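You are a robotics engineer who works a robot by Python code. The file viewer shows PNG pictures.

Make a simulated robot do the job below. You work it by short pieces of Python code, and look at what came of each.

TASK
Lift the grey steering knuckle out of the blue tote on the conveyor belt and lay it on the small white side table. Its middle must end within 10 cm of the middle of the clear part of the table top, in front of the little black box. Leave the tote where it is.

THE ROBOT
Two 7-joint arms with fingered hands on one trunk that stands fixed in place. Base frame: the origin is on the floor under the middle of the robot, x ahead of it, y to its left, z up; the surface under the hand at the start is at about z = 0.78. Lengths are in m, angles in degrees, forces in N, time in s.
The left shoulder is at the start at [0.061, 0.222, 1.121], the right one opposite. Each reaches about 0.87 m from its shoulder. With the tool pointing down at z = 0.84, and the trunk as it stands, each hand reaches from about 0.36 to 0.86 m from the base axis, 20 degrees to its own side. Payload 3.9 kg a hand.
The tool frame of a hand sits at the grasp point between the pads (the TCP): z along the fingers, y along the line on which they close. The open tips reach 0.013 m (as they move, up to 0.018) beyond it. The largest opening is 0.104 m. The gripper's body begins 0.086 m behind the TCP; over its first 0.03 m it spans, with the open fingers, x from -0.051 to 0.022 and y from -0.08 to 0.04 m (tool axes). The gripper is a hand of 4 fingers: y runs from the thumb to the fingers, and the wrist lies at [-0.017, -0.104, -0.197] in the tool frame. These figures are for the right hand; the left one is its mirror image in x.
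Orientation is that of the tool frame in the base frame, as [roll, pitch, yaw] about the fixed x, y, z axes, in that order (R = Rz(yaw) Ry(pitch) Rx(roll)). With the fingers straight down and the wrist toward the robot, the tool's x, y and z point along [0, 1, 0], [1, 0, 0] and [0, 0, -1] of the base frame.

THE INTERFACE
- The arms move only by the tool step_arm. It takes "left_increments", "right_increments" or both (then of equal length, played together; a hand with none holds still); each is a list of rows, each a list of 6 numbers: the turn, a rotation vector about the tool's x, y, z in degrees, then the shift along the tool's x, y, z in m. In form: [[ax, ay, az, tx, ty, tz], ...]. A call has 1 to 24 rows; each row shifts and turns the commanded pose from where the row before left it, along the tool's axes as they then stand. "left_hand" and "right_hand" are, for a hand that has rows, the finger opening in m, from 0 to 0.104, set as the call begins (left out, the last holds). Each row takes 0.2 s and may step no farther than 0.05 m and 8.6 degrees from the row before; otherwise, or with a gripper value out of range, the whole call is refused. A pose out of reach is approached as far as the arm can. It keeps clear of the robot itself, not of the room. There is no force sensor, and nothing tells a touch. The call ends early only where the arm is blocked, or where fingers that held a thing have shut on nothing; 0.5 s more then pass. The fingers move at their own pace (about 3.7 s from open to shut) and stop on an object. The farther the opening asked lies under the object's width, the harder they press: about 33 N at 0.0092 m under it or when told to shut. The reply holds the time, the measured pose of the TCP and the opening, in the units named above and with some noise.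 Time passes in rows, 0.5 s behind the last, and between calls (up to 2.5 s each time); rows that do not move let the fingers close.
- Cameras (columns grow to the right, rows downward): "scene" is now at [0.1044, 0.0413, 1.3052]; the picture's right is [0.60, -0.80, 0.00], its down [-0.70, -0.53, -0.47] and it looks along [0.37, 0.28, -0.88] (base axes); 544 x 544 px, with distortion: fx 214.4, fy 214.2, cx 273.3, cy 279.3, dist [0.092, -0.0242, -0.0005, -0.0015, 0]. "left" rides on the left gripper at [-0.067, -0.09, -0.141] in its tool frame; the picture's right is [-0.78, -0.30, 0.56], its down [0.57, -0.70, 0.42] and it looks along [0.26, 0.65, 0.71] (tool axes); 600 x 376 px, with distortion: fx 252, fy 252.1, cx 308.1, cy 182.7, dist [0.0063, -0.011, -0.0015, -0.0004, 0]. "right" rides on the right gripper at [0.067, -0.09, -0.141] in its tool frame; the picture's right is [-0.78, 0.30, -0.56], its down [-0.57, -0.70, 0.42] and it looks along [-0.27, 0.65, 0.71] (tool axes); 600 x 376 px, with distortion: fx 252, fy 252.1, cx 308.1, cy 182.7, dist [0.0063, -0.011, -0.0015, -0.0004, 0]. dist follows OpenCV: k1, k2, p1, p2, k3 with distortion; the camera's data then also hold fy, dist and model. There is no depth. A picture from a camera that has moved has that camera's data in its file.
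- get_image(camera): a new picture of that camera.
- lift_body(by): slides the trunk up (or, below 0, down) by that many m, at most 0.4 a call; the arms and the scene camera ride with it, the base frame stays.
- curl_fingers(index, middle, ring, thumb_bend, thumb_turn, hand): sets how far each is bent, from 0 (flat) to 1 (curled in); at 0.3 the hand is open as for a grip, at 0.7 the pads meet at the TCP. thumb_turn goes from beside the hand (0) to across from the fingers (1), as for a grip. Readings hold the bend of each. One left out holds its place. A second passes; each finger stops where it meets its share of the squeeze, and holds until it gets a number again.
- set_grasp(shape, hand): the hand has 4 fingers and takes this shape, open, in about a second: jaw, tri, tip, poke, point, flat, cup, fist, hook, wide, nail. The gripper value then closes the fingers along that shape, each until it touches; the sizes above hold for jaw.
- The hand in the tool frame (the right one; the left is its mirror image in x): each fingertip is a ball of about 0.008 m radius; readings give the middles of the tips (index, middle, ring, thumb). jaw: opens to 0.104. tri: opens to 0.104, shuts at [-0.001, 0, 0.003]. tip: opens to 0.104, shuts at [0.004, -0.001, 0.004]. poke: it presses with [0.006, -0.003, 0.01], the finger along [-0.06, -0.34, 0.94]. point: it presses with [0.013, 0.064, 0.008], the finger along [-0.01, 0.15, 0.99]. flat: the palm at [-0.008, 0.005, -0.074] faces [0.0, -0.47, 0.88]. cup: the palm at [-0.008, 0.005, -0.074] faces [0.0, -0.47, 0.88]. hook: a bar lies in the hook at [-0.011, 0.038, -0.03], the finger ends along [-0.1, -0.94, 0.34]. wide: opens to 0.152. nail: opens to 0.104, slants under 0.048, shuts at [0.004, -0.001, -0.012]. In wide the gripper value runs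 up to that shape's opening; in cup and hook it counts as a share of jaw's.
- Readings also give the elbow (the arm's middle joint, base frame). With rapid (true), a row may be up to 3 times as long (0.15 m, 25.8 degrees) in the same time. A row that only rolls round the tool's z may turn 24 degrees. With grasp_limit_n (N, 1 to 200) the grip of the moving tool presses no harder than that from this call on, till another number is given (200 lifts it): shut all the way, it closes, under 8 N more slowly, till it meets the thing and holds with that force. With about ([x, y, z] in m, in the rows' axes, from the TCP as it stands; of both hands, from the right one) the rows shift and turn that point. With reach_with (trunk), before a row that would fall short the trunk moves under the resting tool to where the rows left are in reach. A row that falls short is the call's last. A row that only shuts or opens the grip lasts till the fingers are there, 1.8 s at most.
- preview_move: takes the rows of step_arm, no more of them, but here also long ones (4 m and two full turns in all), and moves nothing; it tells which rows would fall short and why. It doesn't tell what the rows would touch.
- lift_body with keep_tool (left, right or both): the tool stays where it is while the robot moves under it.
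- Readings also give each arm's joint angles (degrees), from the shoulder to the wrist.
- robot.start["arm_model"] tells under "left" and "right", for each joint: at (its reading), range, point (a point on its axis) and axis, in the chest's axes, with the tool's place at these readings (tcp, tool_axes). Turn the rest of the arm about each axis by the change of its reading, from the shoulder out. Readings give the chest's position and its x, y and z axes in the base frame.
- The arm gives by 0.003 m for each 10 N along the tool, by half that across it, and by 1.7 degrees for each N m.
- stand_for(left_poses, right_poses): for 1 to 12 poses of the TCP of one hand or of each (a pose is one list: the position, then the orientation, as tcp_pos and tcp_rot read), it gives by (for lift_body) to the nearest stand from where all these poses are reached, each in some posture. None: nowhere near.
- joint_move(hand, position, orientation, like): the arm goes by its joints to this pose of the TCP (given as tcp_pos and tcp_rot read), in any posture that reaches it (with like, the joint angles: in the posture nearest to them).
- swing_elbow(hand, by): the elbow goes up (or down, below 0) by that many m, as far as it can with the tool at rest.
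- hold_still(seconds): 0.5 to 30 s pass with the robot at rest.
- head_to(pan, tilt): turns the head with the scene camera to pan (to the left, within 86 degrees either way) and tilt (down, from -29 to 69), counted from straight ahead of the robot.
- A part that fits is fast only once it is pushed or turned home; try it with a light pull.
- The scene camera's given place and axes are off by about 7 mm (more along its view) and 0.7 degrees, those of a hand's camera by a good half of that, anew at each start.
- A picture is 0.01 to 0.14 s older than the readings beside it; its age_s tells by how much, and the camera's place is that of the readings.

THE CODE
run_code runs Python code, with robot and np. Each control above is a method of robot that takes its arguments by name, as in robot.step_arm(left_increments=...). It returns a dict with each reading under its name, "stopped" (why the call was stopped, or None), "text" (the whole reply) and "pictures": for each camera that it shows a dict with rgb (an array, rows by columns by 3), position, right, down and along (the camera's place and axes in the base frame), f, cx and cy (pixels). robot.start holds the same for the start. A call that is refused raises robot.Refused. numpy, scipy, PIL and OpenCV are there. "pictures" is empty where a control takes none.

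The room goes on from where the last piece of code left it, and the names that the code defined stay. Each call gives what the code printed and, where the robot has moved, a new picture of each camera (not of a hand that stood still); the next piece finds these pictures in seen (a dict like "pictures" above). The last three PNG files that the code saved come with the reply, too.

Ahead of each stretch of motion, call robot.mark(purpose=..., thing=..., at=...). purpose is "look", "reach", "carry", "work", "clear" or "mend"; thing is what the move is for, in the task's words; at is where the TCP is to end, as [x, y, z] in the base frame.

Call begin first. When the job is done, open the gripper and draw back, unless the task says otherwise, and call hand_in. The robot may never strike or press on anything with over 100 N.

Request:
begin()

```text
The code runs in /workdir/runs/start0.
clock: 0.0
left_tcp_pos: [0.3595, 0.4875, 0.9878]
left_tcp_rot: [180.0, 0.0, 90.0]
left_finger_gap: 0.1037
left_shape: jaw
left_bend: [0.3, 0.3, 0.3, 0.3, 0.98]
left_fingertips: [[-0.0118, 0.0596, 0.003], [0.0108, 0.0603, 0.0042], [0.0353, 0.0603, -0.0005], [-0.0003, -0.0605, 0.0009]]
left_joint angles: [-26.8, 51.6, 53.3, 135.7, 74.0, -91.0, 7.4]
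left_elbow: [-0.025, 0.4595, 0.974]
right_tcp_pos: [0.6004, 0.0229, 1.0467]
right_tcp_rot: [-180.0, 0.0, 90.1]
right_finger_gap: 0.1039
right_shape: jaw
right_bend: [0.3, 0.3, 0.3, 0.3, 0.98]
right_fingertips: [[0.0121, 0.0589, 0.0028], [-0.0107, 0.0601, 0.0038], [-0.0348, 0.0589, 0.0004], [-0.0003, -0.0598, 0.0009]]
right_joint angles: [89.1, 41.4, -58.3, 85.4, -117.5, 87.8, -120.6]
right_elbow: [0.3625, -0.3048, 1.1789]
trunk travel left (down, up): [-0.572, 0.368]
chest position: [0.0014, 0.0001, 1.1197]
chest axes: [[1.0, -0.0004, -0.0001], [0.0004, 1.0, -0.0001], [0.0001, 0.0001, 1.0]]
head pan, tilt: [37.2, 62.0]
at 0 s; pictures: scene, right, left
```

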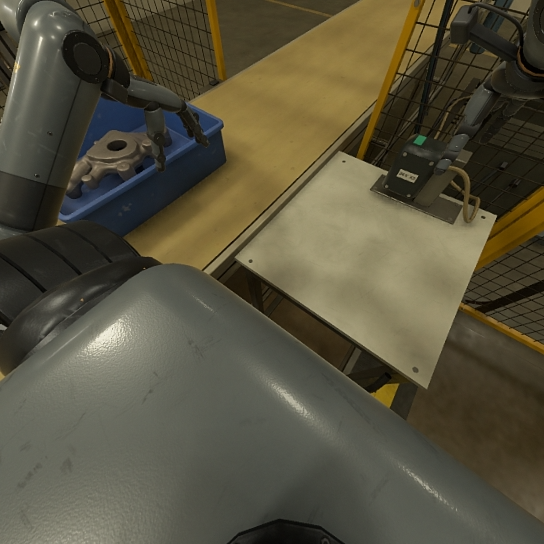

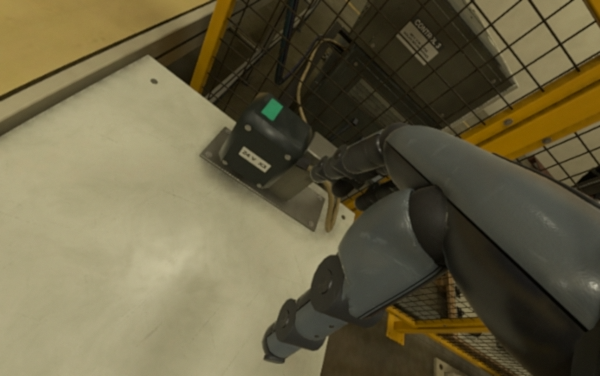

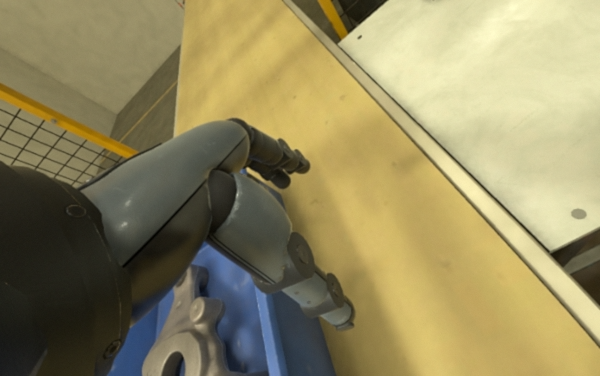

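```python
from PIL import Image
import cv2
s=robot.start
print(s.keys())
for k,p in s['pictures'].items():
    print(k,{a:(b if a!='rgb' else b.shape) for a,b in p.items()})
print(s['arm_model'])
def up(p,name,box=None,sc=2):
    im=Image.fromarray(np.asarray(p['rgb']).astype(np.uint8))
    if box: im=im.crop(box)
    im=im.resize((int(im.width*sc),int(im.height*sc)),Image.LANCZOS); im.save(name)
up(s['pictures']['scene'],'a.png',(0,60,260,280),4)
up(s['pictures']['scene'],'b.png',(220,100,520,400),3.5)
```

```text
dict_keys(['stopped', 'text', 'clock', 'left_tcp_pos', 'left_tcp_rot', 'left_finger_gap', 'left_shape', 'left_bend', 'left_fingertips', 'left_joint angles', 'left_elbow', 'right_tcp_pos', 'right_tcp_rot', 'right_finger_gap', 'right_shape', 'right_bend', 'right_fingertips', 'right_joint angles', 'right_elbow', 'trunk travel left (down, up)', 'chest position', 'chest axes', 'head pan, tilt', 'pictures', 'arm_model'])
scene {'position': array([0.1044, 0.0413, 1.3052]), 'right': array([ 0.6046, -0.7965,  0.    ]), 'down': array([-0.7035, -0.5341, -0.4688]), 'along': array([ 0.3734,  0.2834, -0.8833]), 'f': 214.4, 'cx': 273.3, 'cy': 279.3, 'fy': 214.2, 'dist': array([ 0.092 , -0.0242, -0.0005, -0.0015,  0.    ]), 'model': 'radial', 'age_s': 0.045, 'rgb': (544, 544, 3)}
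right {'position': array([0.5085, 0.0891, 1.1863]), 'right': array([ 0.2944, -0.777 ,  0.5565]), 'down': array([-0.7024, -0.5707, -0.4252]), 'along': array([ 0.648 , -0.2657, -0.7138]), 'f': 252.0, 'cx': 308.1, 'cy': 182.7, 'fy': 252.1, 'dist': array([ 0.0063, -0.011 , -0.0015, -0.0004,  0.    ]), 'model': 'radial', 'age_s': 0.055, 'rgb': (376, 600, 3)}
left {'position': array([0.2698, 0.4212, 1.1297]), 'right': array([-0.2965, -0.7755, -0.5575]), 'down': array([-0.7008,  0.5733, -0.4247]), 'along': array([ 0.6488,  0.2648, -0.7134]), 'f': 252.0, 'cx': 308.1, 'cy': 182.7, 'fy': 252.1, 'dist': array([ 0.0063, -0.011 , -0.0015, -0.0004,  0.    ]), 'model': 'radial', 'age_s': 0.019, 'rgb': (376, 600, 3)}
{'left': {'at': [-26.79, 51.58, 53.26, 135.75, 73.99, -90.99, 7.41], 'range': [[-66.0, 170.0], [-23.0, 147.0], [-147.0, 147.0], [2.0, 144.0], [-164.0, 164.0], [-115.0, 115.0], [-172.0, 172.0]], 'point': [[0.0698, 0.1534, 0.0001], [0.0606, 0.2222, 0.0022], [0.0283, 0.2879, -0.0443], [-0.025, 0.4589, -0.1434], [0.0683, 0.4731, -0.081], [0.2557, 0.5042, 0.0653], [0.2888, 0.5042, 0.0214]], 'axis': [[0.0, -0.9553, -0.2957], [0.8927, 0.1333, -0.4305], [0.3719, -0.7573, 0.5368], [0.5631, -0.2756, -0.7791], [-0.7814, 0.1293, -0.6105], [-0.1033, -0.9916, -0.0778], [-0.6019, 0.0, 0.7985]], 'slides': [False, False, False, False, False, False, False], 'tcp': [0.3602, 0.4874, -0.1312], 'tool_axes': [[0.0003, 1.0, 0.0002], [1.0, -0.0003, 0.0002], [0.0002, 0.0002, -1.0]]}, 'right': {'at': [89.12, 41.45, -58.31, 85.38, -117.46, 87.79, -120.59], 'range': [[-66.0, 170.0], [-23.0, 147.0], [-147.0, 147.0], [2.0, 144.0], [-164.0, 164.0], [-115.0, 115.0], [-172.0, 172.0]], 'point': [[0.0698, -0.1537, 0.0001], [0.0904, -0.2172, 0.0194], [0.1695, -0.2516, 0.0288], [0.3646, -0.3053, 0.0586], [0.4377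, -0.2254, 0.0913], [0.495, 0.0052, 0.1232], [0.5281, 0.0052, 0.0793]], 'axis': [[0.0, -0.9554, 0.2954], [-0.0151, -0.2953, -0.9553], [0.9116, -0.3966, 0.1082], [-0.2029, -0.2053, 0.9574], [0.4297, 0.8599, 0.2755], [-0.6871, 0.5094, -0.518], [0.602, -0.0001, -0.7985]], 'slides': [False, False, False, False, False, False, False], 'tcp': [0.5995, 0.022, -0.0733], 'tool_axes': [[0.0005, 1.0, 0.0003], [1.0, -0.0005, 0.0002], [0.0002, 0.0003, -1.0]]}}
at 0 s; pictures: a.png, b.png
```

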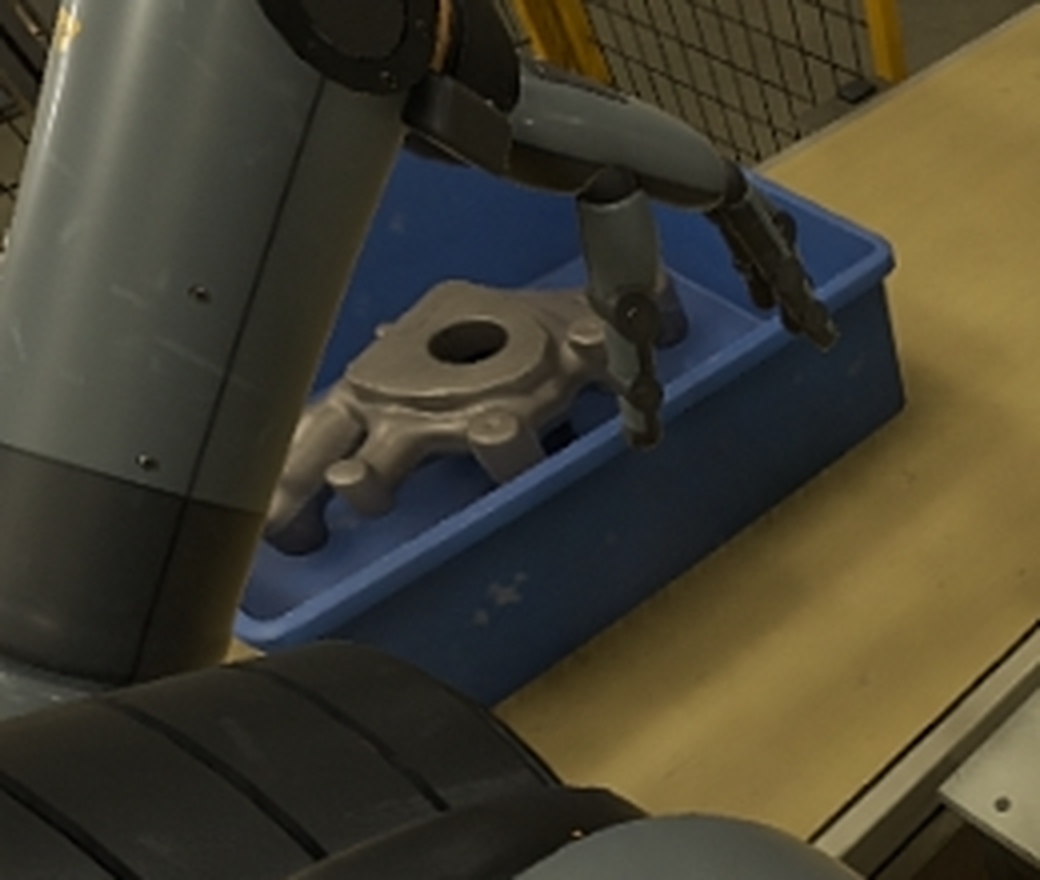

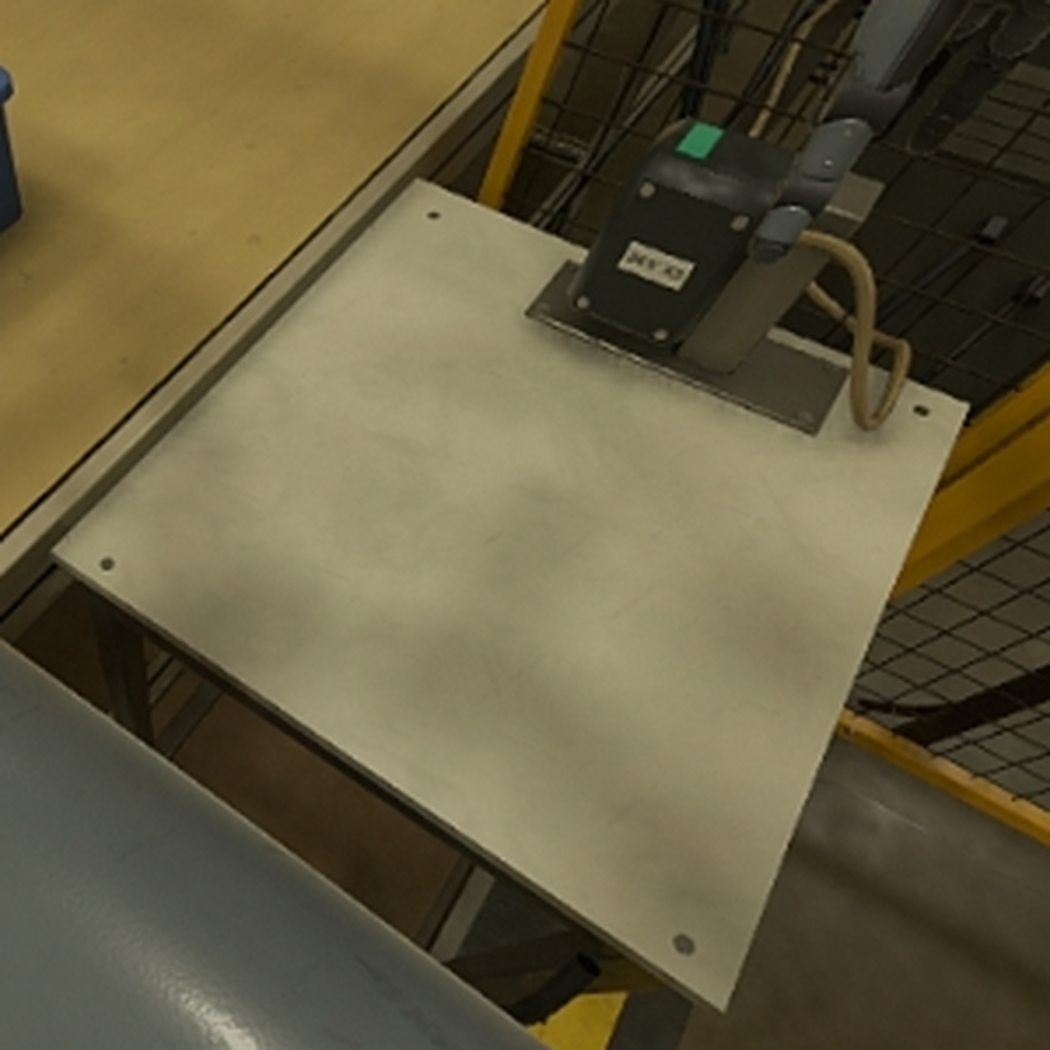

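```python
from scipy.spatial.transform import Rotation as Rot
np.set_printoptions(precision=4,suppress=True)
def KD(p): return np.array([[p['f'],0,p['cx']],[0,p['fy'],p['cy']],[0,0,1.]]),np.array(p['dist'],float)
def ray(p,uv):
    K,D=KD(p)
    n=cv2.undistortPointsIter(np.array([[uv]],float),K,D,None,None,(cv2.TERM_CRITERIA_COUNT|cv2.TERM_CRITERIA_EPS,100,1e-9))[0,0]
    d=n[0]*np.array(p['right'])+n[1]*np.array(p['down'])+np.array(p['along'])
    return np.array(p['position']),d/np.linalg.norm(d)
def atz(p,uv,z):
    o,d=ray(p,uv); return o+d*(z-o[2])/d[2]
def tri(*obs):
    A=np.zeros((3,3));b=np.zeros(3);rs=[]
    for p,uv in obs:
        o,d=ray(p,uv);M=np.eye(3)-np.outer(d,d);A+=M;b+=M@o;rs.append((o,M))
    x=np.linalg.solve(A,b)
    return x,[round(float(np.linalg.norm(M@(x-o))),4) for o,M in rs]
def proj(p,X):
    X=np.atleast_2d(X)-np.array(p['position'])
    C=np.stack([X@np.array(p['right']),X@np.array(p['down']),X@np.array(p['along'])],1)
    K,D=KD(p)
    return cv2.projectPoints(C.reshape(-1,1,3),np.zeros(3),np.zeros(3),K,D)[0].reshape(-1,2)
P0=s['pictures'];S,L,R=P0['scene'],P0['left'],P0['right']
def b2(x,y): return (220+x/3.5-.36,100+y/3.5-.36)
print('hole FL',tri((S,b2(433,215)),(R,(153.5,81.5)),(L,(359.5,37))))
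print('hole NL',tri((S,b2(107,564)),(L,(578.5,213.5))))
print('hole FR',tri((S,b2(921,410)),(R,(344,217))))
print('plate',tri((S,b2(526,315)),(R,(200,155))),tri((S,b2(815,434)),(R,(314,232))))
up(L,'a.png',(100,150,400,376),3.5)
```

```text
hole FL (array([0.8468, 0.2897, 0.7952]), [0.0097, 0.0073, 0.0041])
hole NL (array([0.33  , 0.2957, 0.7888]), [0.0006, 0.0006])
hole FR (array([ 0.8235, -0.1523,  0.8209]), [0.0015, 0.0015])
plate (array([0.7489, 0.1439, 0.8224]), [0.0028, 0.0028]) (array([ 0.7484, -0.0951,  0.8239]), [0.0012, 0.0012])
at 0 s; pictures: a.png
```

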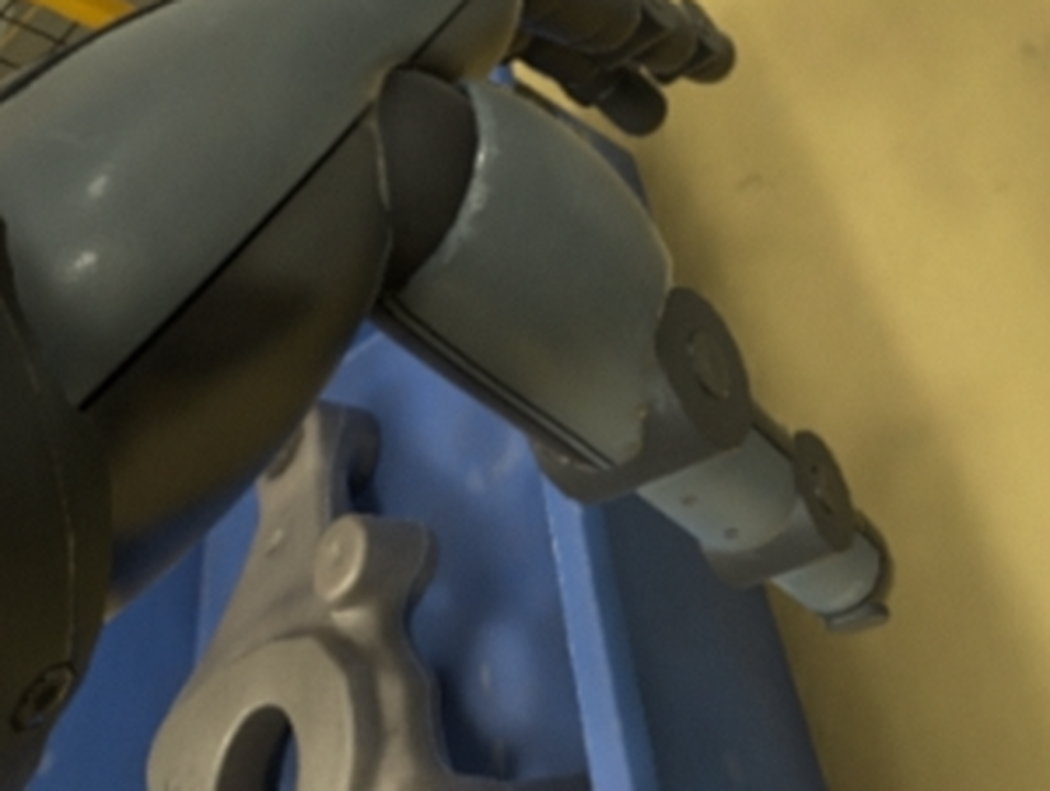

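```python
def a1(x,y): return (x/4-.375,60+y/4-.375)
def l1(x,y): return (100+x/3.5-.36,150+y/3.5-.36)
print('boss',tri((S,a1(586,331)),(L,l1(340,558))))
print('hole',tri((S,a1(468,341)),(L,l1(255,790))))
for z in (0.85,0.88,0.9,0.92):
    print(z,'rim S',atz(S,a1(888,250),z),atz(S,a1(262,635),z),atz(S,a1(600,430),z),'L',atz(L,l1(560,510),z),atz(L,l1(605,785),z))
for z in (0.76,0.78,0.8):
    print(z,'bot S',atz(S,a1(903,408),z),atz(S,a1(500,705),z),'L',atz(L,l1(770,600),z),atz(L,l1(825,785),z))
for z in (0.79,0.80,0.81,0.82):
    print(z,[atz(S,b2(*q),z)[:2] for q in [(418,180),(52,552),(724,1010),(969,405),(526,315),(815,434)]])
    print('   R',[atz(R,q,z)[:2] for q in [(149,55),(200,155),(314,232),(355,215)]],'L',[atz(L,q,z)[:2] for q in [(338,44),(552,251)]])
```

```text
boss (array([0.3657, 0.6308, 0.9705]), [0.0039, 0.0039])
hole (array([0.3361, 0.7284, 0.9351]), [0.0088, 0.0088])
0.85 rim S [0.7029 0.7328 0.85  ] [0.1109 0.7316 0.85  ] [0.3798 0.7357 0.85  ] L [0.4076 0.6567 0.85  ] [0.3157 0.658  0.85  ]
0.88 rim S [0.6634 0.6872 0.88  ] [0.1105 0.6861 0.88  ] [0.3617 0.6899 0.88  ] L [0.3928 0.6314 0.88  ] [0.3108 0.6326 0.88  ]
0.9 rim S [0.6371 0.6569 0.9   ] [0.1102 0.6558 0.9   ] [0.3496 0.6594 0.9   ] L [0.383  0.6146 0.9   ] [0.3075 0.6156 0.9   ]
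0.92 rim S [0.6108 0.6265 0.92  ] [0.1099 0.6254 0.92  ] [0.3375 0.6289 0.92  ] L [0.3731 0.5978 0.92  ] [0.3042 0.5987 0.92  ]
0.76 bot S [0.6364 0.6795 0.76  ] [0.1786 0.6728 0.76  ] L [0.3648 0.6281 0.76  ] [0.2978 0.6291 0.76  ]
0.78 bot S [0.6169 0.6561 0.78  ] [0.1759 0.6496 0.78  ] L [0.3597 0.6169 0.78  ] [0.2963 0.6178 0.78  ]
0.8 bot S [0.5974 0.6327 0.8   ] [0.1732 0.6264 0.8   ] L [0.3545 0.6057 0.8   ] [0.2948 0.6066 0.8   ]
0.79 [array([0.9126, 0.3407]), array([0.3117, 0.3381]), array([ 0.3106, -0.1991]), array([ 0.8995, -0.1956]), array([0.7921, 0.1538]), array([ 0.7952, -0.1059])]
   R [array([0.8895, 0.3279]), array([0.7705, 0.1458]), array([ 0.7701, -0.1109]), array([ 0.8738, -0.1992])] L [array([0.8901, 0.3333]), array([0.3112, 0.3386])]
0.8 [array([0.8969, 0.3349]), array([0.3077, 0.3323]), array([ 0.3066, -0.1945]), array([ 0.884, -0.191]), array([0.7788, 0.1516]), array([ 0.7818, -0.1031])]
   R [array([0.8799, 0.3219]), array([0.7639, 0.1443]), array([ 0.7635, -0.1058]), array([ 0.8646, -0.1919])] L [array([0.8718, 0.3359]), array([0.31 , 0.341])]
0.81 [array([0.8812, 0.3291]), array([0.3037, 0.3266]), array([ 0.3026, -0.1898]), array([ 0.8686, -0.1864]), array([0.7654, 0.1495]), array([ 0.7684, -0.1002])]
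   R [array([0.8703, 0.3158]), array([0.7573, 0.1429]), array([ 0.7569, -0.1008]), array([ 0.8554, -0.1846])] L [array([0.8535, 0.3385]), array([0.3088, 0.3435])]
0.82 [array([0.8655, 0.3233]), array([0.2997, 0.3208]), array([ 0.2986, -0.1851]), array([ 0.8532, -0.1818]), array([0.7521, 0.1473]), array([ 0.755 , -0.0974])]
   R [array([0.8607, 0.3098]), array([0.7507, 0.1415]), array([ 0.7503, -0.0957]), array([ 0.8462, -0.1774])] L [array([0.8353, 0.341 ]), array([0.3076, 0.3459])]
at 0 s; pictures: none, as the robot has not moved
```

```python
def avgpic(cam,n=5):
    ps=[]
    for i in range(n):
        r=robot.get_image(camera=cam); ps.append(r['pictures'][cam])
    p=dict(ps[-1]); p['rgb']=np.mean([q['rgb'] for q in ps],0).round().astype(np.uint8)
    for k in ('position','right','down','along'): p[k]=np.mean([q[k] for q in ps],0)
    return p,r
S,r=avgpic('scene');L,_=avgpic('left');R,_=avgpic('right')
print(r['text'])
print(S['position'],L['position'],R['position'])
def pose(r,h): return np.array(r[h+'_tcp_pos']),Rot.from_euler('xyz',r[h+'_tcp_rot'],degrees=True).as_matrix()
def tips(r,h):
    p,M=pose(r,h); return np.array(r[h+'_fingertips'])@M.T+p
from PIL import ImageDraw
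def view(p,name,box,sc,pts=None,gain=1.0,grid=0):
    a=np.clip(255*(np.asarray(p['rgb'])/255.)**(1/gain),0,255).astype(np.uint8)
    im=Image.fromarray(a).crop(box); im=im.resize((int(im.width*sc),int(im.height*sc)),Image.BICUBIC)
    d=ImageDraw.Draw(im)
    if grid:
        for u in range(-(-box[0]//grid)*grid,box[2],grid):
            x=(u-box[0]+.5)*sc; d.line([x,0,x,8],fill='white'); d.text((x+2,8),str(u),fill='white')
        for v in range(-(-box[1]//grid)*grid,box[3],grid):
            y=(v-box[1]+.5)*sc; d.line([0,y,8,y],fill='white'); d.text((10,y-5),str(v),fill='white')
    if pts is not None:
        for u,v in proj(p,pts):
            x=(u-box[0]+.5)*sc;y=(v-box[1]+.5)*sc; d.ellipse([x-3,y-3,x+3,y+3],fill='red')
    if name: im.save(name)
    return im
T=np.vstack([tips(s,'left'),tips(s,'right')])
view(S,'a.png',(50,80,240,240),6,T,1.3,20)
view(S,'b.png',(320,110,510,240),6,T,1.3,20)
view(R,'c.png',(130,40,400,376),3.5,T[4:],1.3,20)
```

```text
taken
[0.1044 0.0413 1.3052] [0.2698 0.4212 1.1297] [0.5085 0.0891 1.1863]
at 0 s; pictures: a.png, b.png, c.png
```

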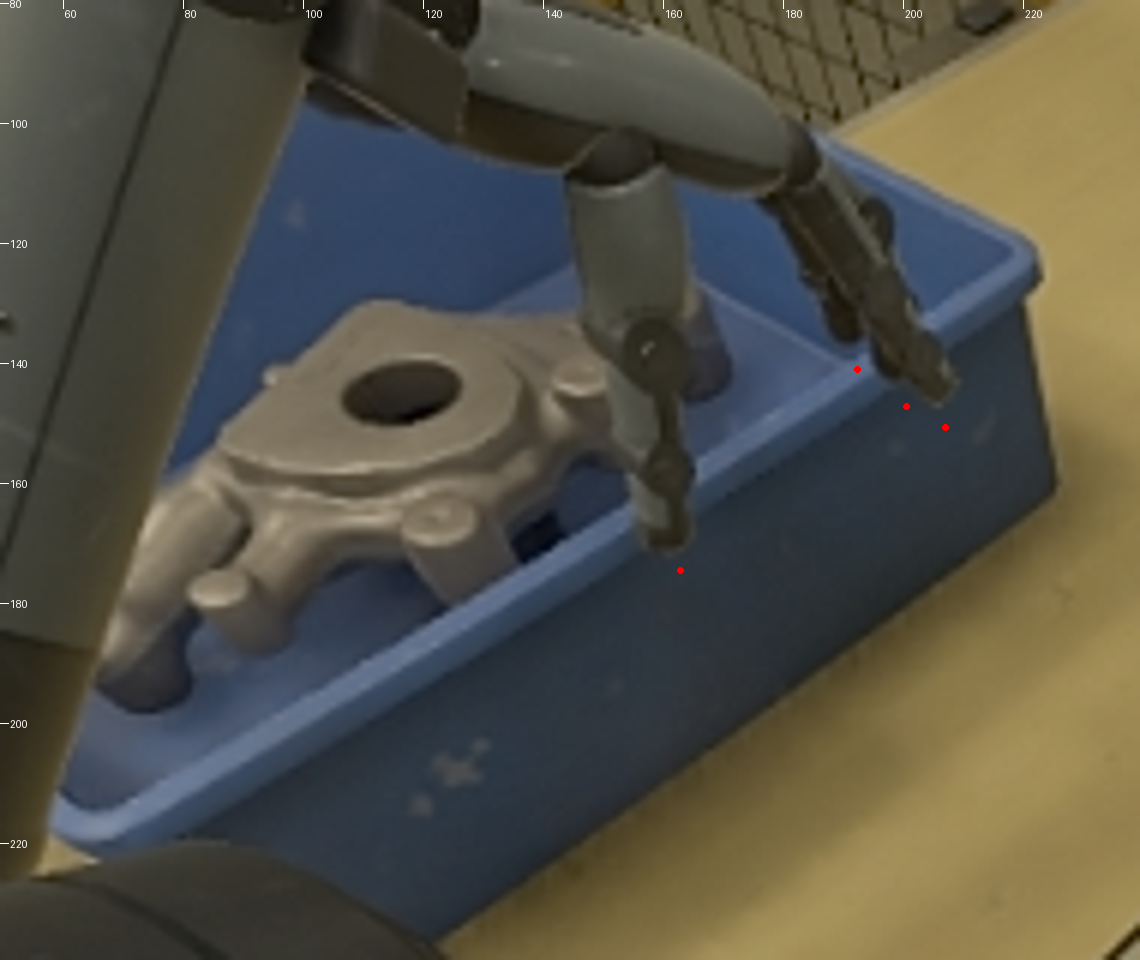

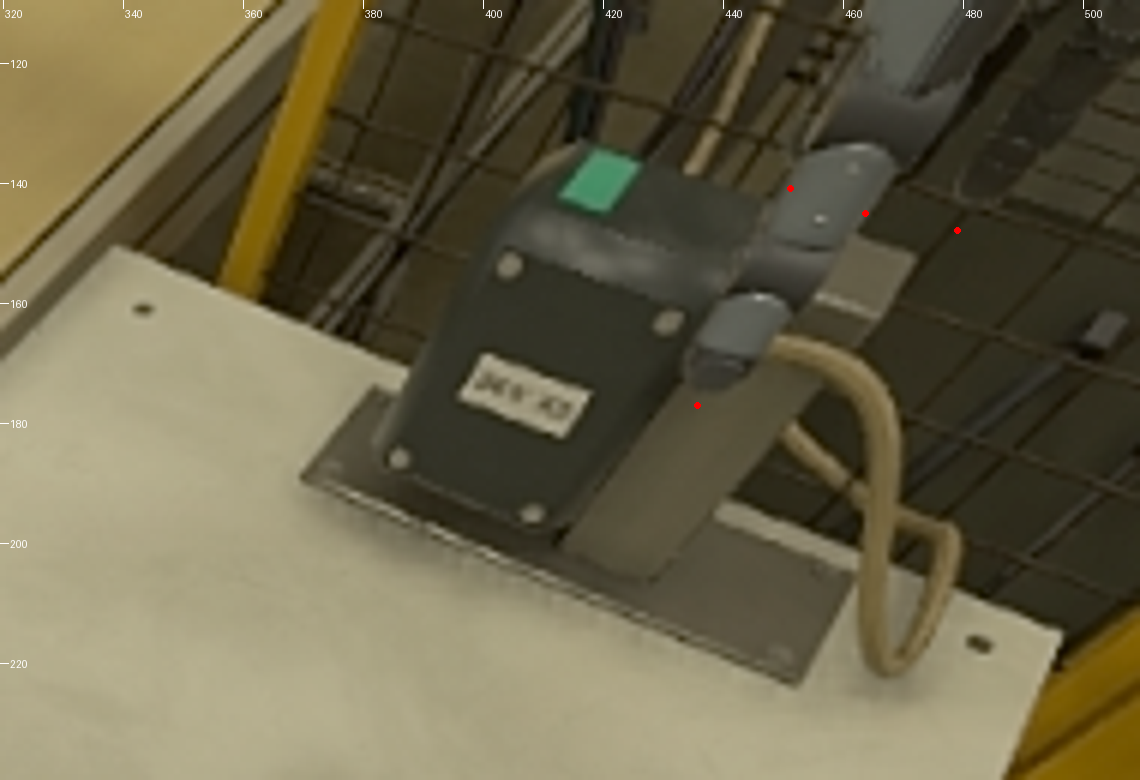

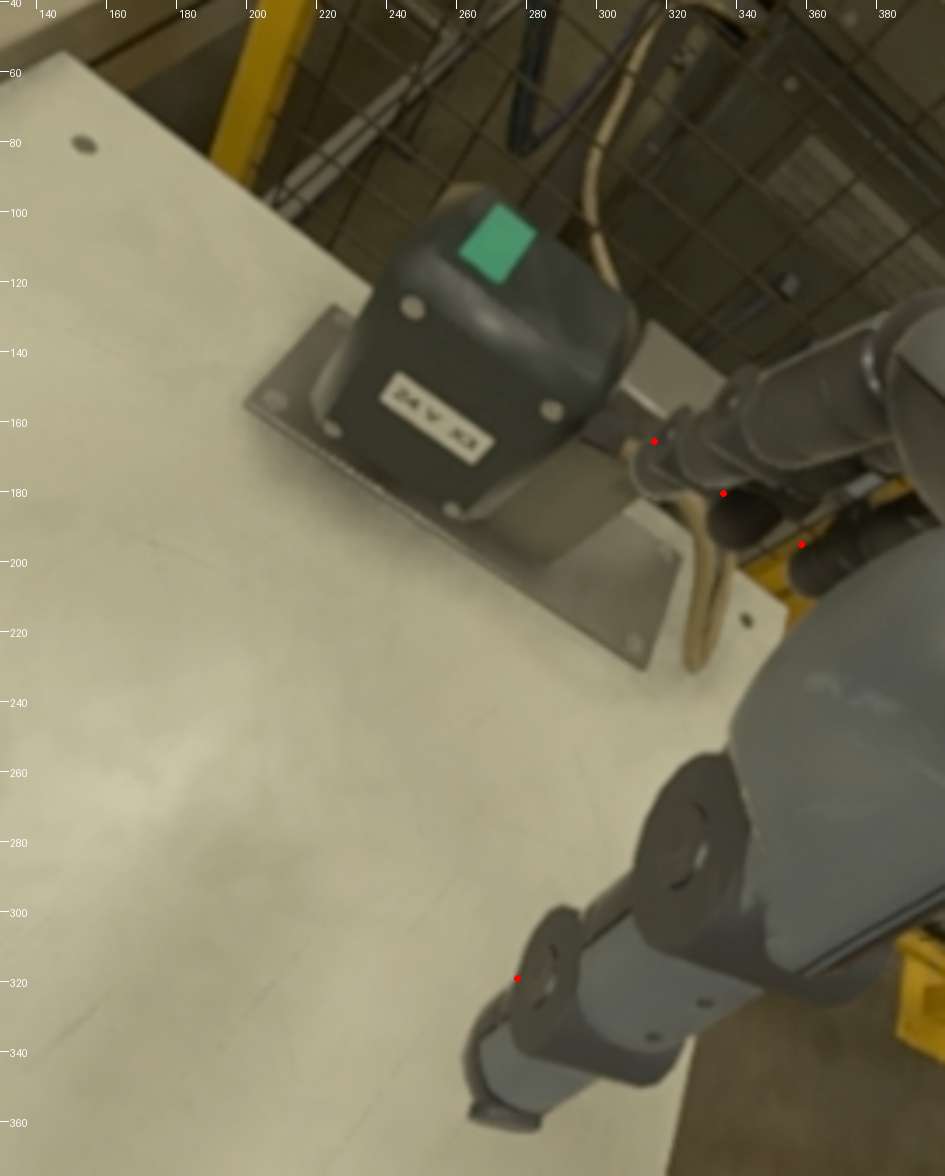

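```python
view(L,'a.png',(130,120,390,376),4,T[:4],1.3,20)
view(L,'b.png',(280,0,600,300),3.5,None,1.0,20)
view(S,'c.png',(180,200,460,420),4,None,1.2,20)
```

```text
at 0 s; pictures: a.png, b.png, c.png
```

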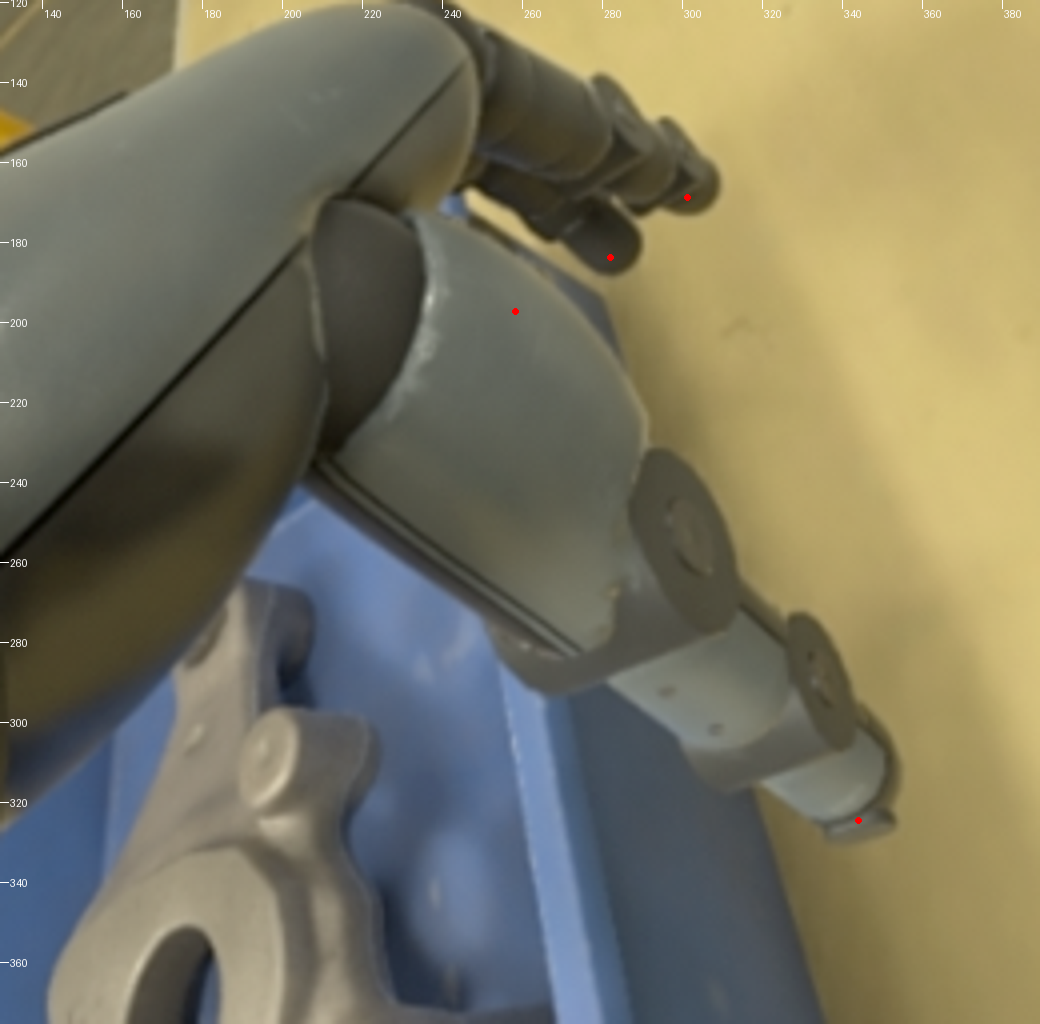

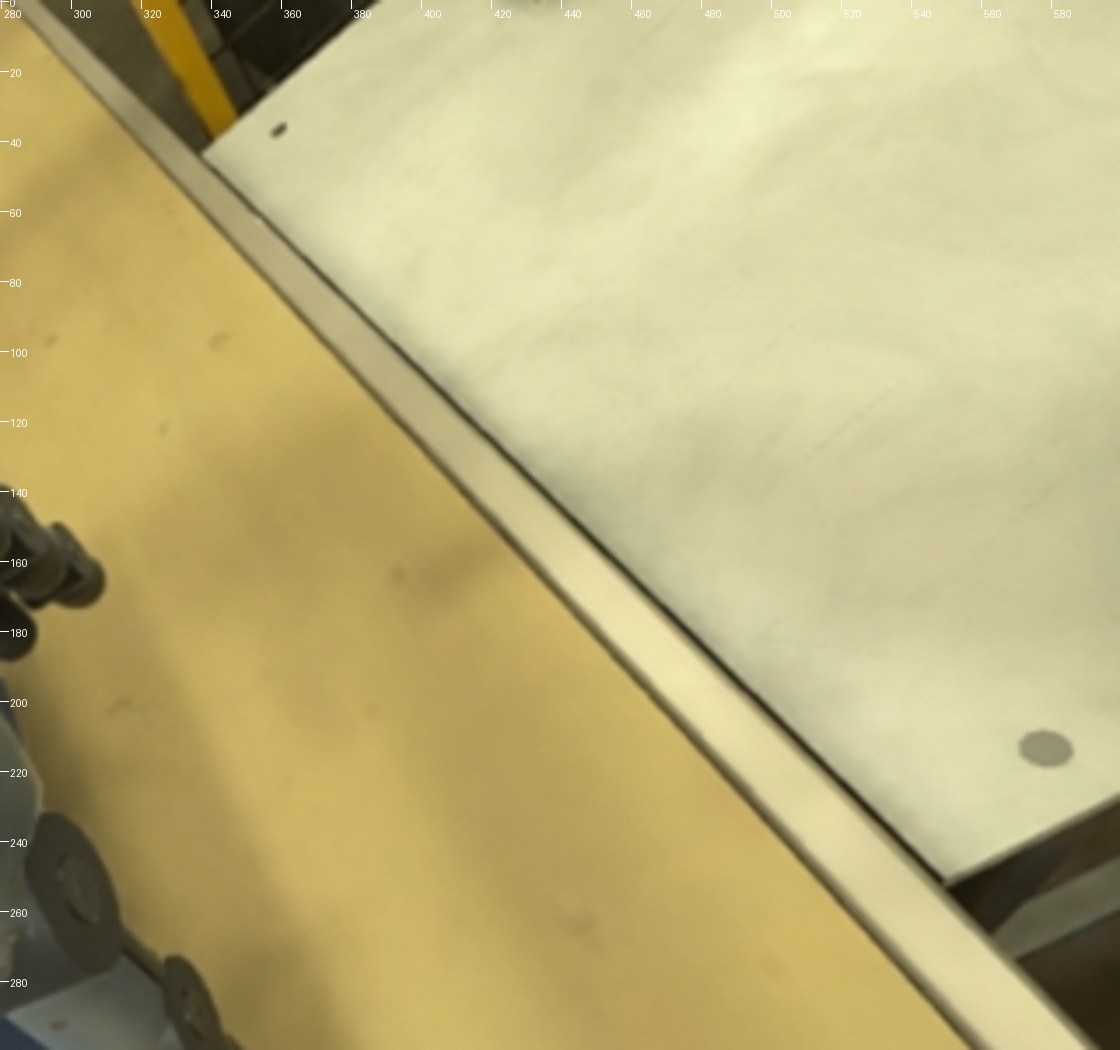

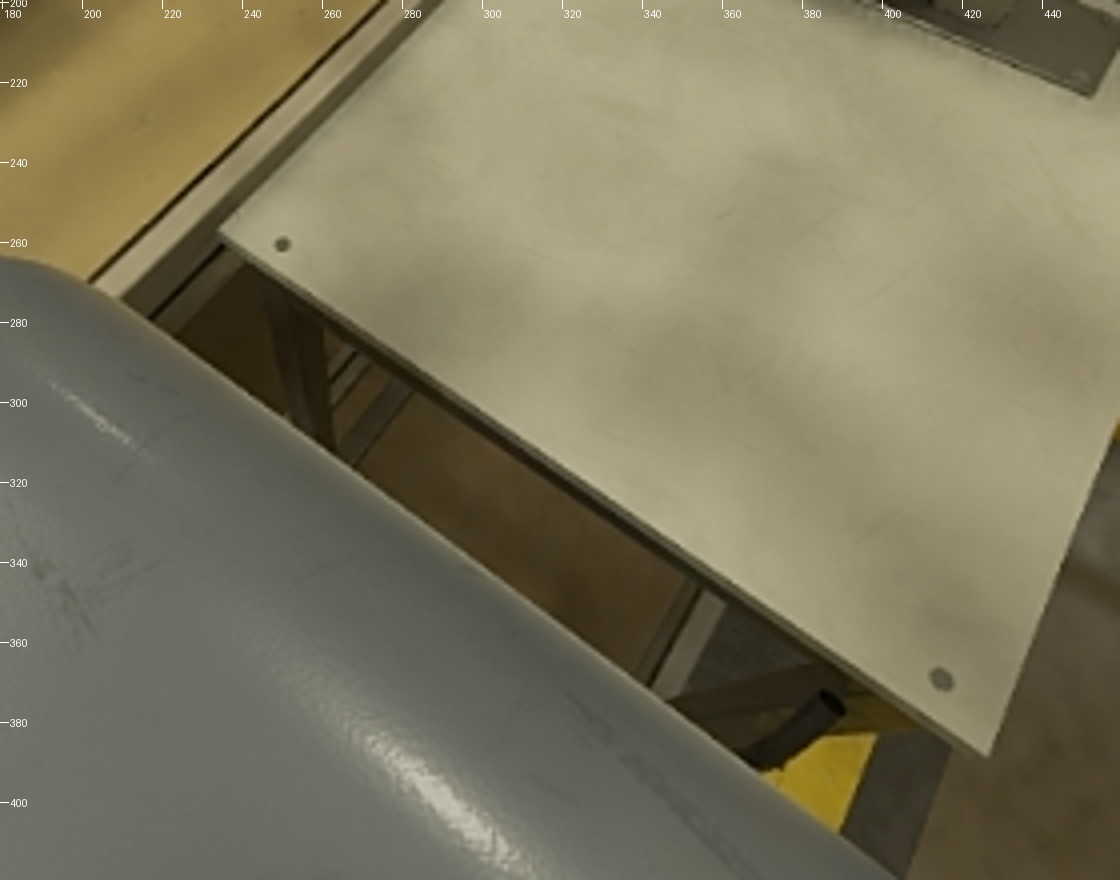

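```python
from scipy.optimize import least_squares
def corr(p,c):
    M=np.stack([p['right'],p['down'],p['along']],1)
    U,_,Vt=np.linalg.svd(M);M=U@Vt
    q=dict(p);q['position']=np.array(p['position'])+M@c[3:]
    N=M@Rot.from_rotvec(c[:3]).as_matrix();q['right'],q['down'],q['along']=N.T
    return q
def px(box,sc): return lambda x,y:(box[0]+x/sc-.5,box[1]+y/sc-.5)
sa=px((50,80),6);sb=px((320,110),6);rc=px((130,40),3.5);la=px((130,120),4);lb=px((280,0),3.5);sc_=px((180,200),4)
pics={'S':('scene',S),'L':('left',L),'R':('right',R)}
obs={
'tFLh':{'S':sb(143,309),'R':rc(84,144),'L':lb(279,130)},
'tFL':{'S':sb(115,245),'R':rc(63,50),'L':lb(201,151)},
'tNLh':{'S':sc_(282,244),'L':lb(1046,749)},
'tNL':{'S':sc_(219,230),'L':lb(947,881)},
'tFRh':{'S':sb(979,644),'R':rc(746,620)},
'tFR':{'S':sb(1062,633),'R':rc(788,607)},
'p1':{'S':sb(301,479),'R':rc(244,404)},'p2':{'S':sb(797,686),'R':rc(645,669)},
's1':{'S':sb(509,265),'R':rc(413,307)},'s2':{'S':sb(668,322),'R':rc(552,410)},'s3':{'S':sb(399,458),'R':rc(332,429)},'s4':{'S':sb(532,513),'R':rc(452,509)},
'g':{'S':sb(600,181),'R':rc(498,243)},
'boss':{'S':sa(582,380),'L':la(268,757)},
'spot1':{'S':sc_(144,121),'L':lb(581,925)},
'spot2':{'S':sa(1066,594),'L':la(738,325)},
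}
known=[('S',T[3],sa(664,528),2),('S',T[0],sa(936,384),2),('S',T[2],sa(842,322),2),('S',T[7],sb(714,368),2),('S',T[6],sb(980,183),2),
('L',T[0],la(690,184),3),('L',T[1],la(610,243),3),('L',T[3],la(860,790),6),('R',T[4],rc(658,470),3),('R',T[5],rc(736,520),3),('R',T[6],rc(815,568),3),('R',T[7],rc(505,1080),8)]
def BA(obs,known,verbose=True):
    names=list(obs);ci={'scene':0,'left':1,'right':2}
    X0=np.array([tri(*[(pics[k][1],uv) for k,uv in obs[n].items()])[0] for n in names])
    def f(x,show=False):
        C=x[:18].reshape(3,6);zt=x[18];X=x[19:].reshape(-1,3);res=[]
        Q={k:corr(p,C[ci[c]]) for k,(c,p) in pics.items()}
        for n,P in zip(names,X):
            e=[(proj(Q[k],P)[0]-uv)/0.6 for k,uv in obs[n].items()]
            if show: print(n,P,np.round(np.ravel(e)*.6,1))
            res+=e
            if n[0]=='t': res.append([(P[2]-zt)/0.0005])
        for k,P,uv,sg in known:
            res.append((proj(Q[k],P)[0]-uv)/sg)
            if show: print(k,np.round(res[-1]*sg,1),end=' ')
        res+= [C[0,:3]/np.radians(.6),C[0,3:]/np.array([.006,.006,.01]),C[1:,:3].ravel()/np.radians(.4),C[1:,3:].ravel()/.004]
        return np.concatenate(res)
    o=least_squares(f,np.r_[np.zeros(18),.8,X0.ravel()],loss='soft_l1',f_scale=2,x_scale=.01)
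    if verbose: f(o.x,True)
    C=o.x[:18].reshape(3,6);cov=np.linalg.inv(o.jac.T@o.jac)
    print('\n',np.degrees(C[:,:3]),C[:,3:],'zt',o.x[18],np.sqrt(cov[18,18]))
    return dict(zip(ci,C)),o.x[18],dict(zip(names,o.x[19:].reshape(-1,3)))
CC,zt,PX=BA(obs,known)
```

```text
tFLh [0.8628 0.2919 0.7798] [-0.2  0.1 -0.  -0.1  0.  -0.3]
tFL [0.9078 0.3366 0.78  ] [-0.1 -0.3  0.2  0.1  0.1  0.4]
tNLh [0.3277 0.2923 0.7799] [ 0.1  0.1 -0.   0. ]
tNL [0.3094 0.337  0.7798] [-0.4 -0.   0.  -0.1]
tFRh [ 0.8639 -0.1709  0.7799] [-0.2  0.1  0.2 -0.1]
tFR [ 0.8949 -0.2007  0.7799] [ 0.1 -0.1 -0.1  0. ]
p1 [0.7834 0.1491 0.7822] [-0.1 -0.   0.   0. ]
p2 [ 0.7856 -0.1102  0.7821] [ 0.1  0.  -0.1 -0. ]
s1 [0.7743 0.107  0.9195] [ 0.1  0.  -0.  -0. ]
s2 [0.7751 0.0382 0.9192] [-0. -0.  0.  0.]
s3 [0.7732 0.1071 0.8216] [ 0.1  0.1 -0.1 -0. ]
s4 [0.7752 0.0386 0.8201] [-0.1 -0.   0.1  0. ]
g [0.8139 0.0953 0.9393] [-0.1 -0.   0.   0. ]
boss [0.41   0.7302 0.8963] [ 0.7 -0.4  0.   0.3]
spot1 [0.3394 0.4289 0.8022] [ 0. -0.  0.  0.]
spot2 [0.5209 0.5479 0.8014] [-0.2  0.2 -0.1 -0.1]
S [-0.7  1.3] S [-0.7  1. ] S [-0.2  1.4] S [ 0.9 -0.9] S [0.4 0.3] L [-0.5 -0.5] L [ 0.5 -0.3] L [-2.3 -0.5] R [ 0.1 -1.2] R [-1.9 -0.3] R [-1.3  1.1] R [ 3.6 -8.6] 
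 [[-0.458   0.2542  0.2306]
 [-0.5133  0.009  -0.3587]
 [ 0.0666  0.1751  0.124 ]] [[-0.0019  0.0035  0.0082]
 [ 0.      0.0014 -0.0029]
 [-0.0013 -0.0061  0.0079]] zt 0.7798799968872406 0.004027970507090716
at 0 s; pictures: none, as the robot has not moved
```

```python
Sc,Lc,Rc=corr(S,CC['scene']),corr(L,CC['left']),corr(R,CC['right'])
def ortho(p,z,xr,yr,res=0.0005,gain=1.3,step=0.05):
    xs=np.arange(xr[0],xr[1],res);ys=np.arange(yr[1],yr[0],-res)
    X,Y=np.meshgrid(xs,ys);P=np.stack([X.ravel(),Y.ravel(),np.full(X.size,z)],1)
    Cc=(P-p['position'])@np.stack([p['right'],p['down'],p['along']],1)
    x=Cc[:,0]/Cc[:,2];y=Cc[:,1]/Cc[:,2];r2=x*x+y*y;k1,k2,p1,p2,_=p['dist'];g=1+k1*r2+k2*r2*r2
    u=p['f']*(x*g+2*p1*x*y+p2*(r2+2*x*x))+p['cx'];v=p['fy']*(y*g+p1*(r2+2*y*y)+2*p2*x*y)+p['cy']
    bad=(Cc[:,2]<=0)|(r2>3.3);u[bad]=-9
    a=cv2.remap(p['rgb'],u.reshape(X.shape).astype(np.float32),v.reshape(X.shape).astype(np.float32),cv2.INTER_CUBIC)
    im=Image.fromarray((255*(a/255.)**(1/gain)).astype(np.uint8));d=ImageDraw.Draw(im)
    for gx in np.arange(np.ceil(xr[0]/step)*step,xr[1],step):
        for gy in np.arange(np.ceil(yr[0]/step)*step,yr[1],step):
            a_,b_=(gx-xr[0])/res,(yr[1]-gy)/res;d.line([a_-3,b_,a_+3,b_],fill='red');d.line([a_,b_-3,a_,b_+3],fill='red')
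            d.text((0,b_),'%.2f'%gy,fill='white')
        d.text((a_,0),'%.2f'%gx,fill='white')
    return im
for z in (0.88,0.89,0.9,0.91,0.92,0.93):
    print(z,'rim S',atz(Sc,sa(1035,255),z),atz(Sc,sa(90,840),z),atz(Sc,sa(520,568),z),'L',atz(Lc,la(503,690),z),atz(Lc,la(552,1010),z))
for z in (0.80,):
    print(z,'bot S',atz(Sc,sa(1055,490),z),atz(Sc,sa(450,930),z),'L',atz(Lc,la(755,795),z),atz(Lc,la(824,1015),z))
hs=[sa(*q) for q in [(342,402),(352,380),(380,365),(415,360),(448,368),(461,385),(450,405),(420,421),(385,426),(355,419)]]
hl=[la(*q) for q in [(125,1015),(135,975),(158,940),(188,925),(210,940),(220,980),(221,1015)]]
def circ(P):
    A=np.c_[2*P[:,:2],np.ones(len(P))];c=np.linalg.lstsq(A,(P[:,:2]**2).sum(1),rcond=None)[0];return c[:2],np.sqrt(c[2]+c[:2]@c[:2])
for z in (0.89,0.9,0.91,0.92): print(z,circ(np.array([atz(Sc,q,z) for q in hs])),circ(np.array([atz(Lc,q,z) for q in hl])))
ortho(Sc,.905,(0.05,.65),(.55,1.0),.0006).save('a.png');ortho(Lc,.905,(0.05,.65),(.55,1.0),.0006).save('b.png')
```

```text
0.88 rim S [0.6449 0.6593 0.88  ] [0.1083 0.6636 0.88  ] [0.3122 0.6704 0.88  ] L [0.3939 0.6387 0.88  ] [0.3083 0.6395 0.88  ]
0.89 rim S [0.6319 0.6445 0.89  ] [0.1082 0.6487 0.89  ] [0.3072 0.6553 0.89  ] L [0.3888 0.63   0.89  ] [0.3067 0.6308 0.89  ]
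0.9 rim S [0.6189 0.6297 0.9   ] [0.1081 0.6338 0.9   ] [0.3022 0.6402 0.9   ] L [0.3838 0.6214 0.9   ] [0.305  0.6221 0.9   ]
0.91 rim S [0.6059 0.6149 0.91  ] [0.108  0.6189 0.91  ] [0.2972 0.6252 0.91  ] L [0.3787 0.6127 0.91  ] [0.3034 0.6134 0.91  ]
0.92 rim S [0.5929 0.6001 0.92  ] [0.1079 0.604  0.92  ] [0.2922 0.6101 0.92  ] L [0.3737 0.604  0.92  ] [0.3017 0.6048 0.92  ]
0.93 rim S [0.5799 0.5853 0.93  ] [0.1078 0.5891 0.93  ] [0.2872 0.5951 0.93  ] L [0.3686 0.5954 0.93  ] [0.3001 0.5961 0.93  ]
0.8 bot S [0.5846 0.6129 0.8   ] [0.1743 0.6142 0.8   ] L [0.3523 0.6072 0.8   ] [0.289  0.6064 0.8   ]
0.89 (array([0.352, 0.796]), np.float64(0.025882787564189942)) (array([0.3511, 0.7891]), np.float64(0.026745605666128863))
0.9 (array([0.3459, 0.7775]), np.float64(0.02524580236783581)) (array([0.3476, 0.7738]), np.float64(0.02563664547617787))
0.91 (array([0.3398, 0.759 ]), np.float64(0.02460881717151556)) (array([0.3441, 0.7586]), np.float64(0.024527685286238145))
0.92 (array([0.3337, 0.7404]), np.float64(0.023971831975194837)) (array([0.3406, 0.7433]), np.float64(0.023418725096287573))
at 0 s; pictures: a.png, b.png
```

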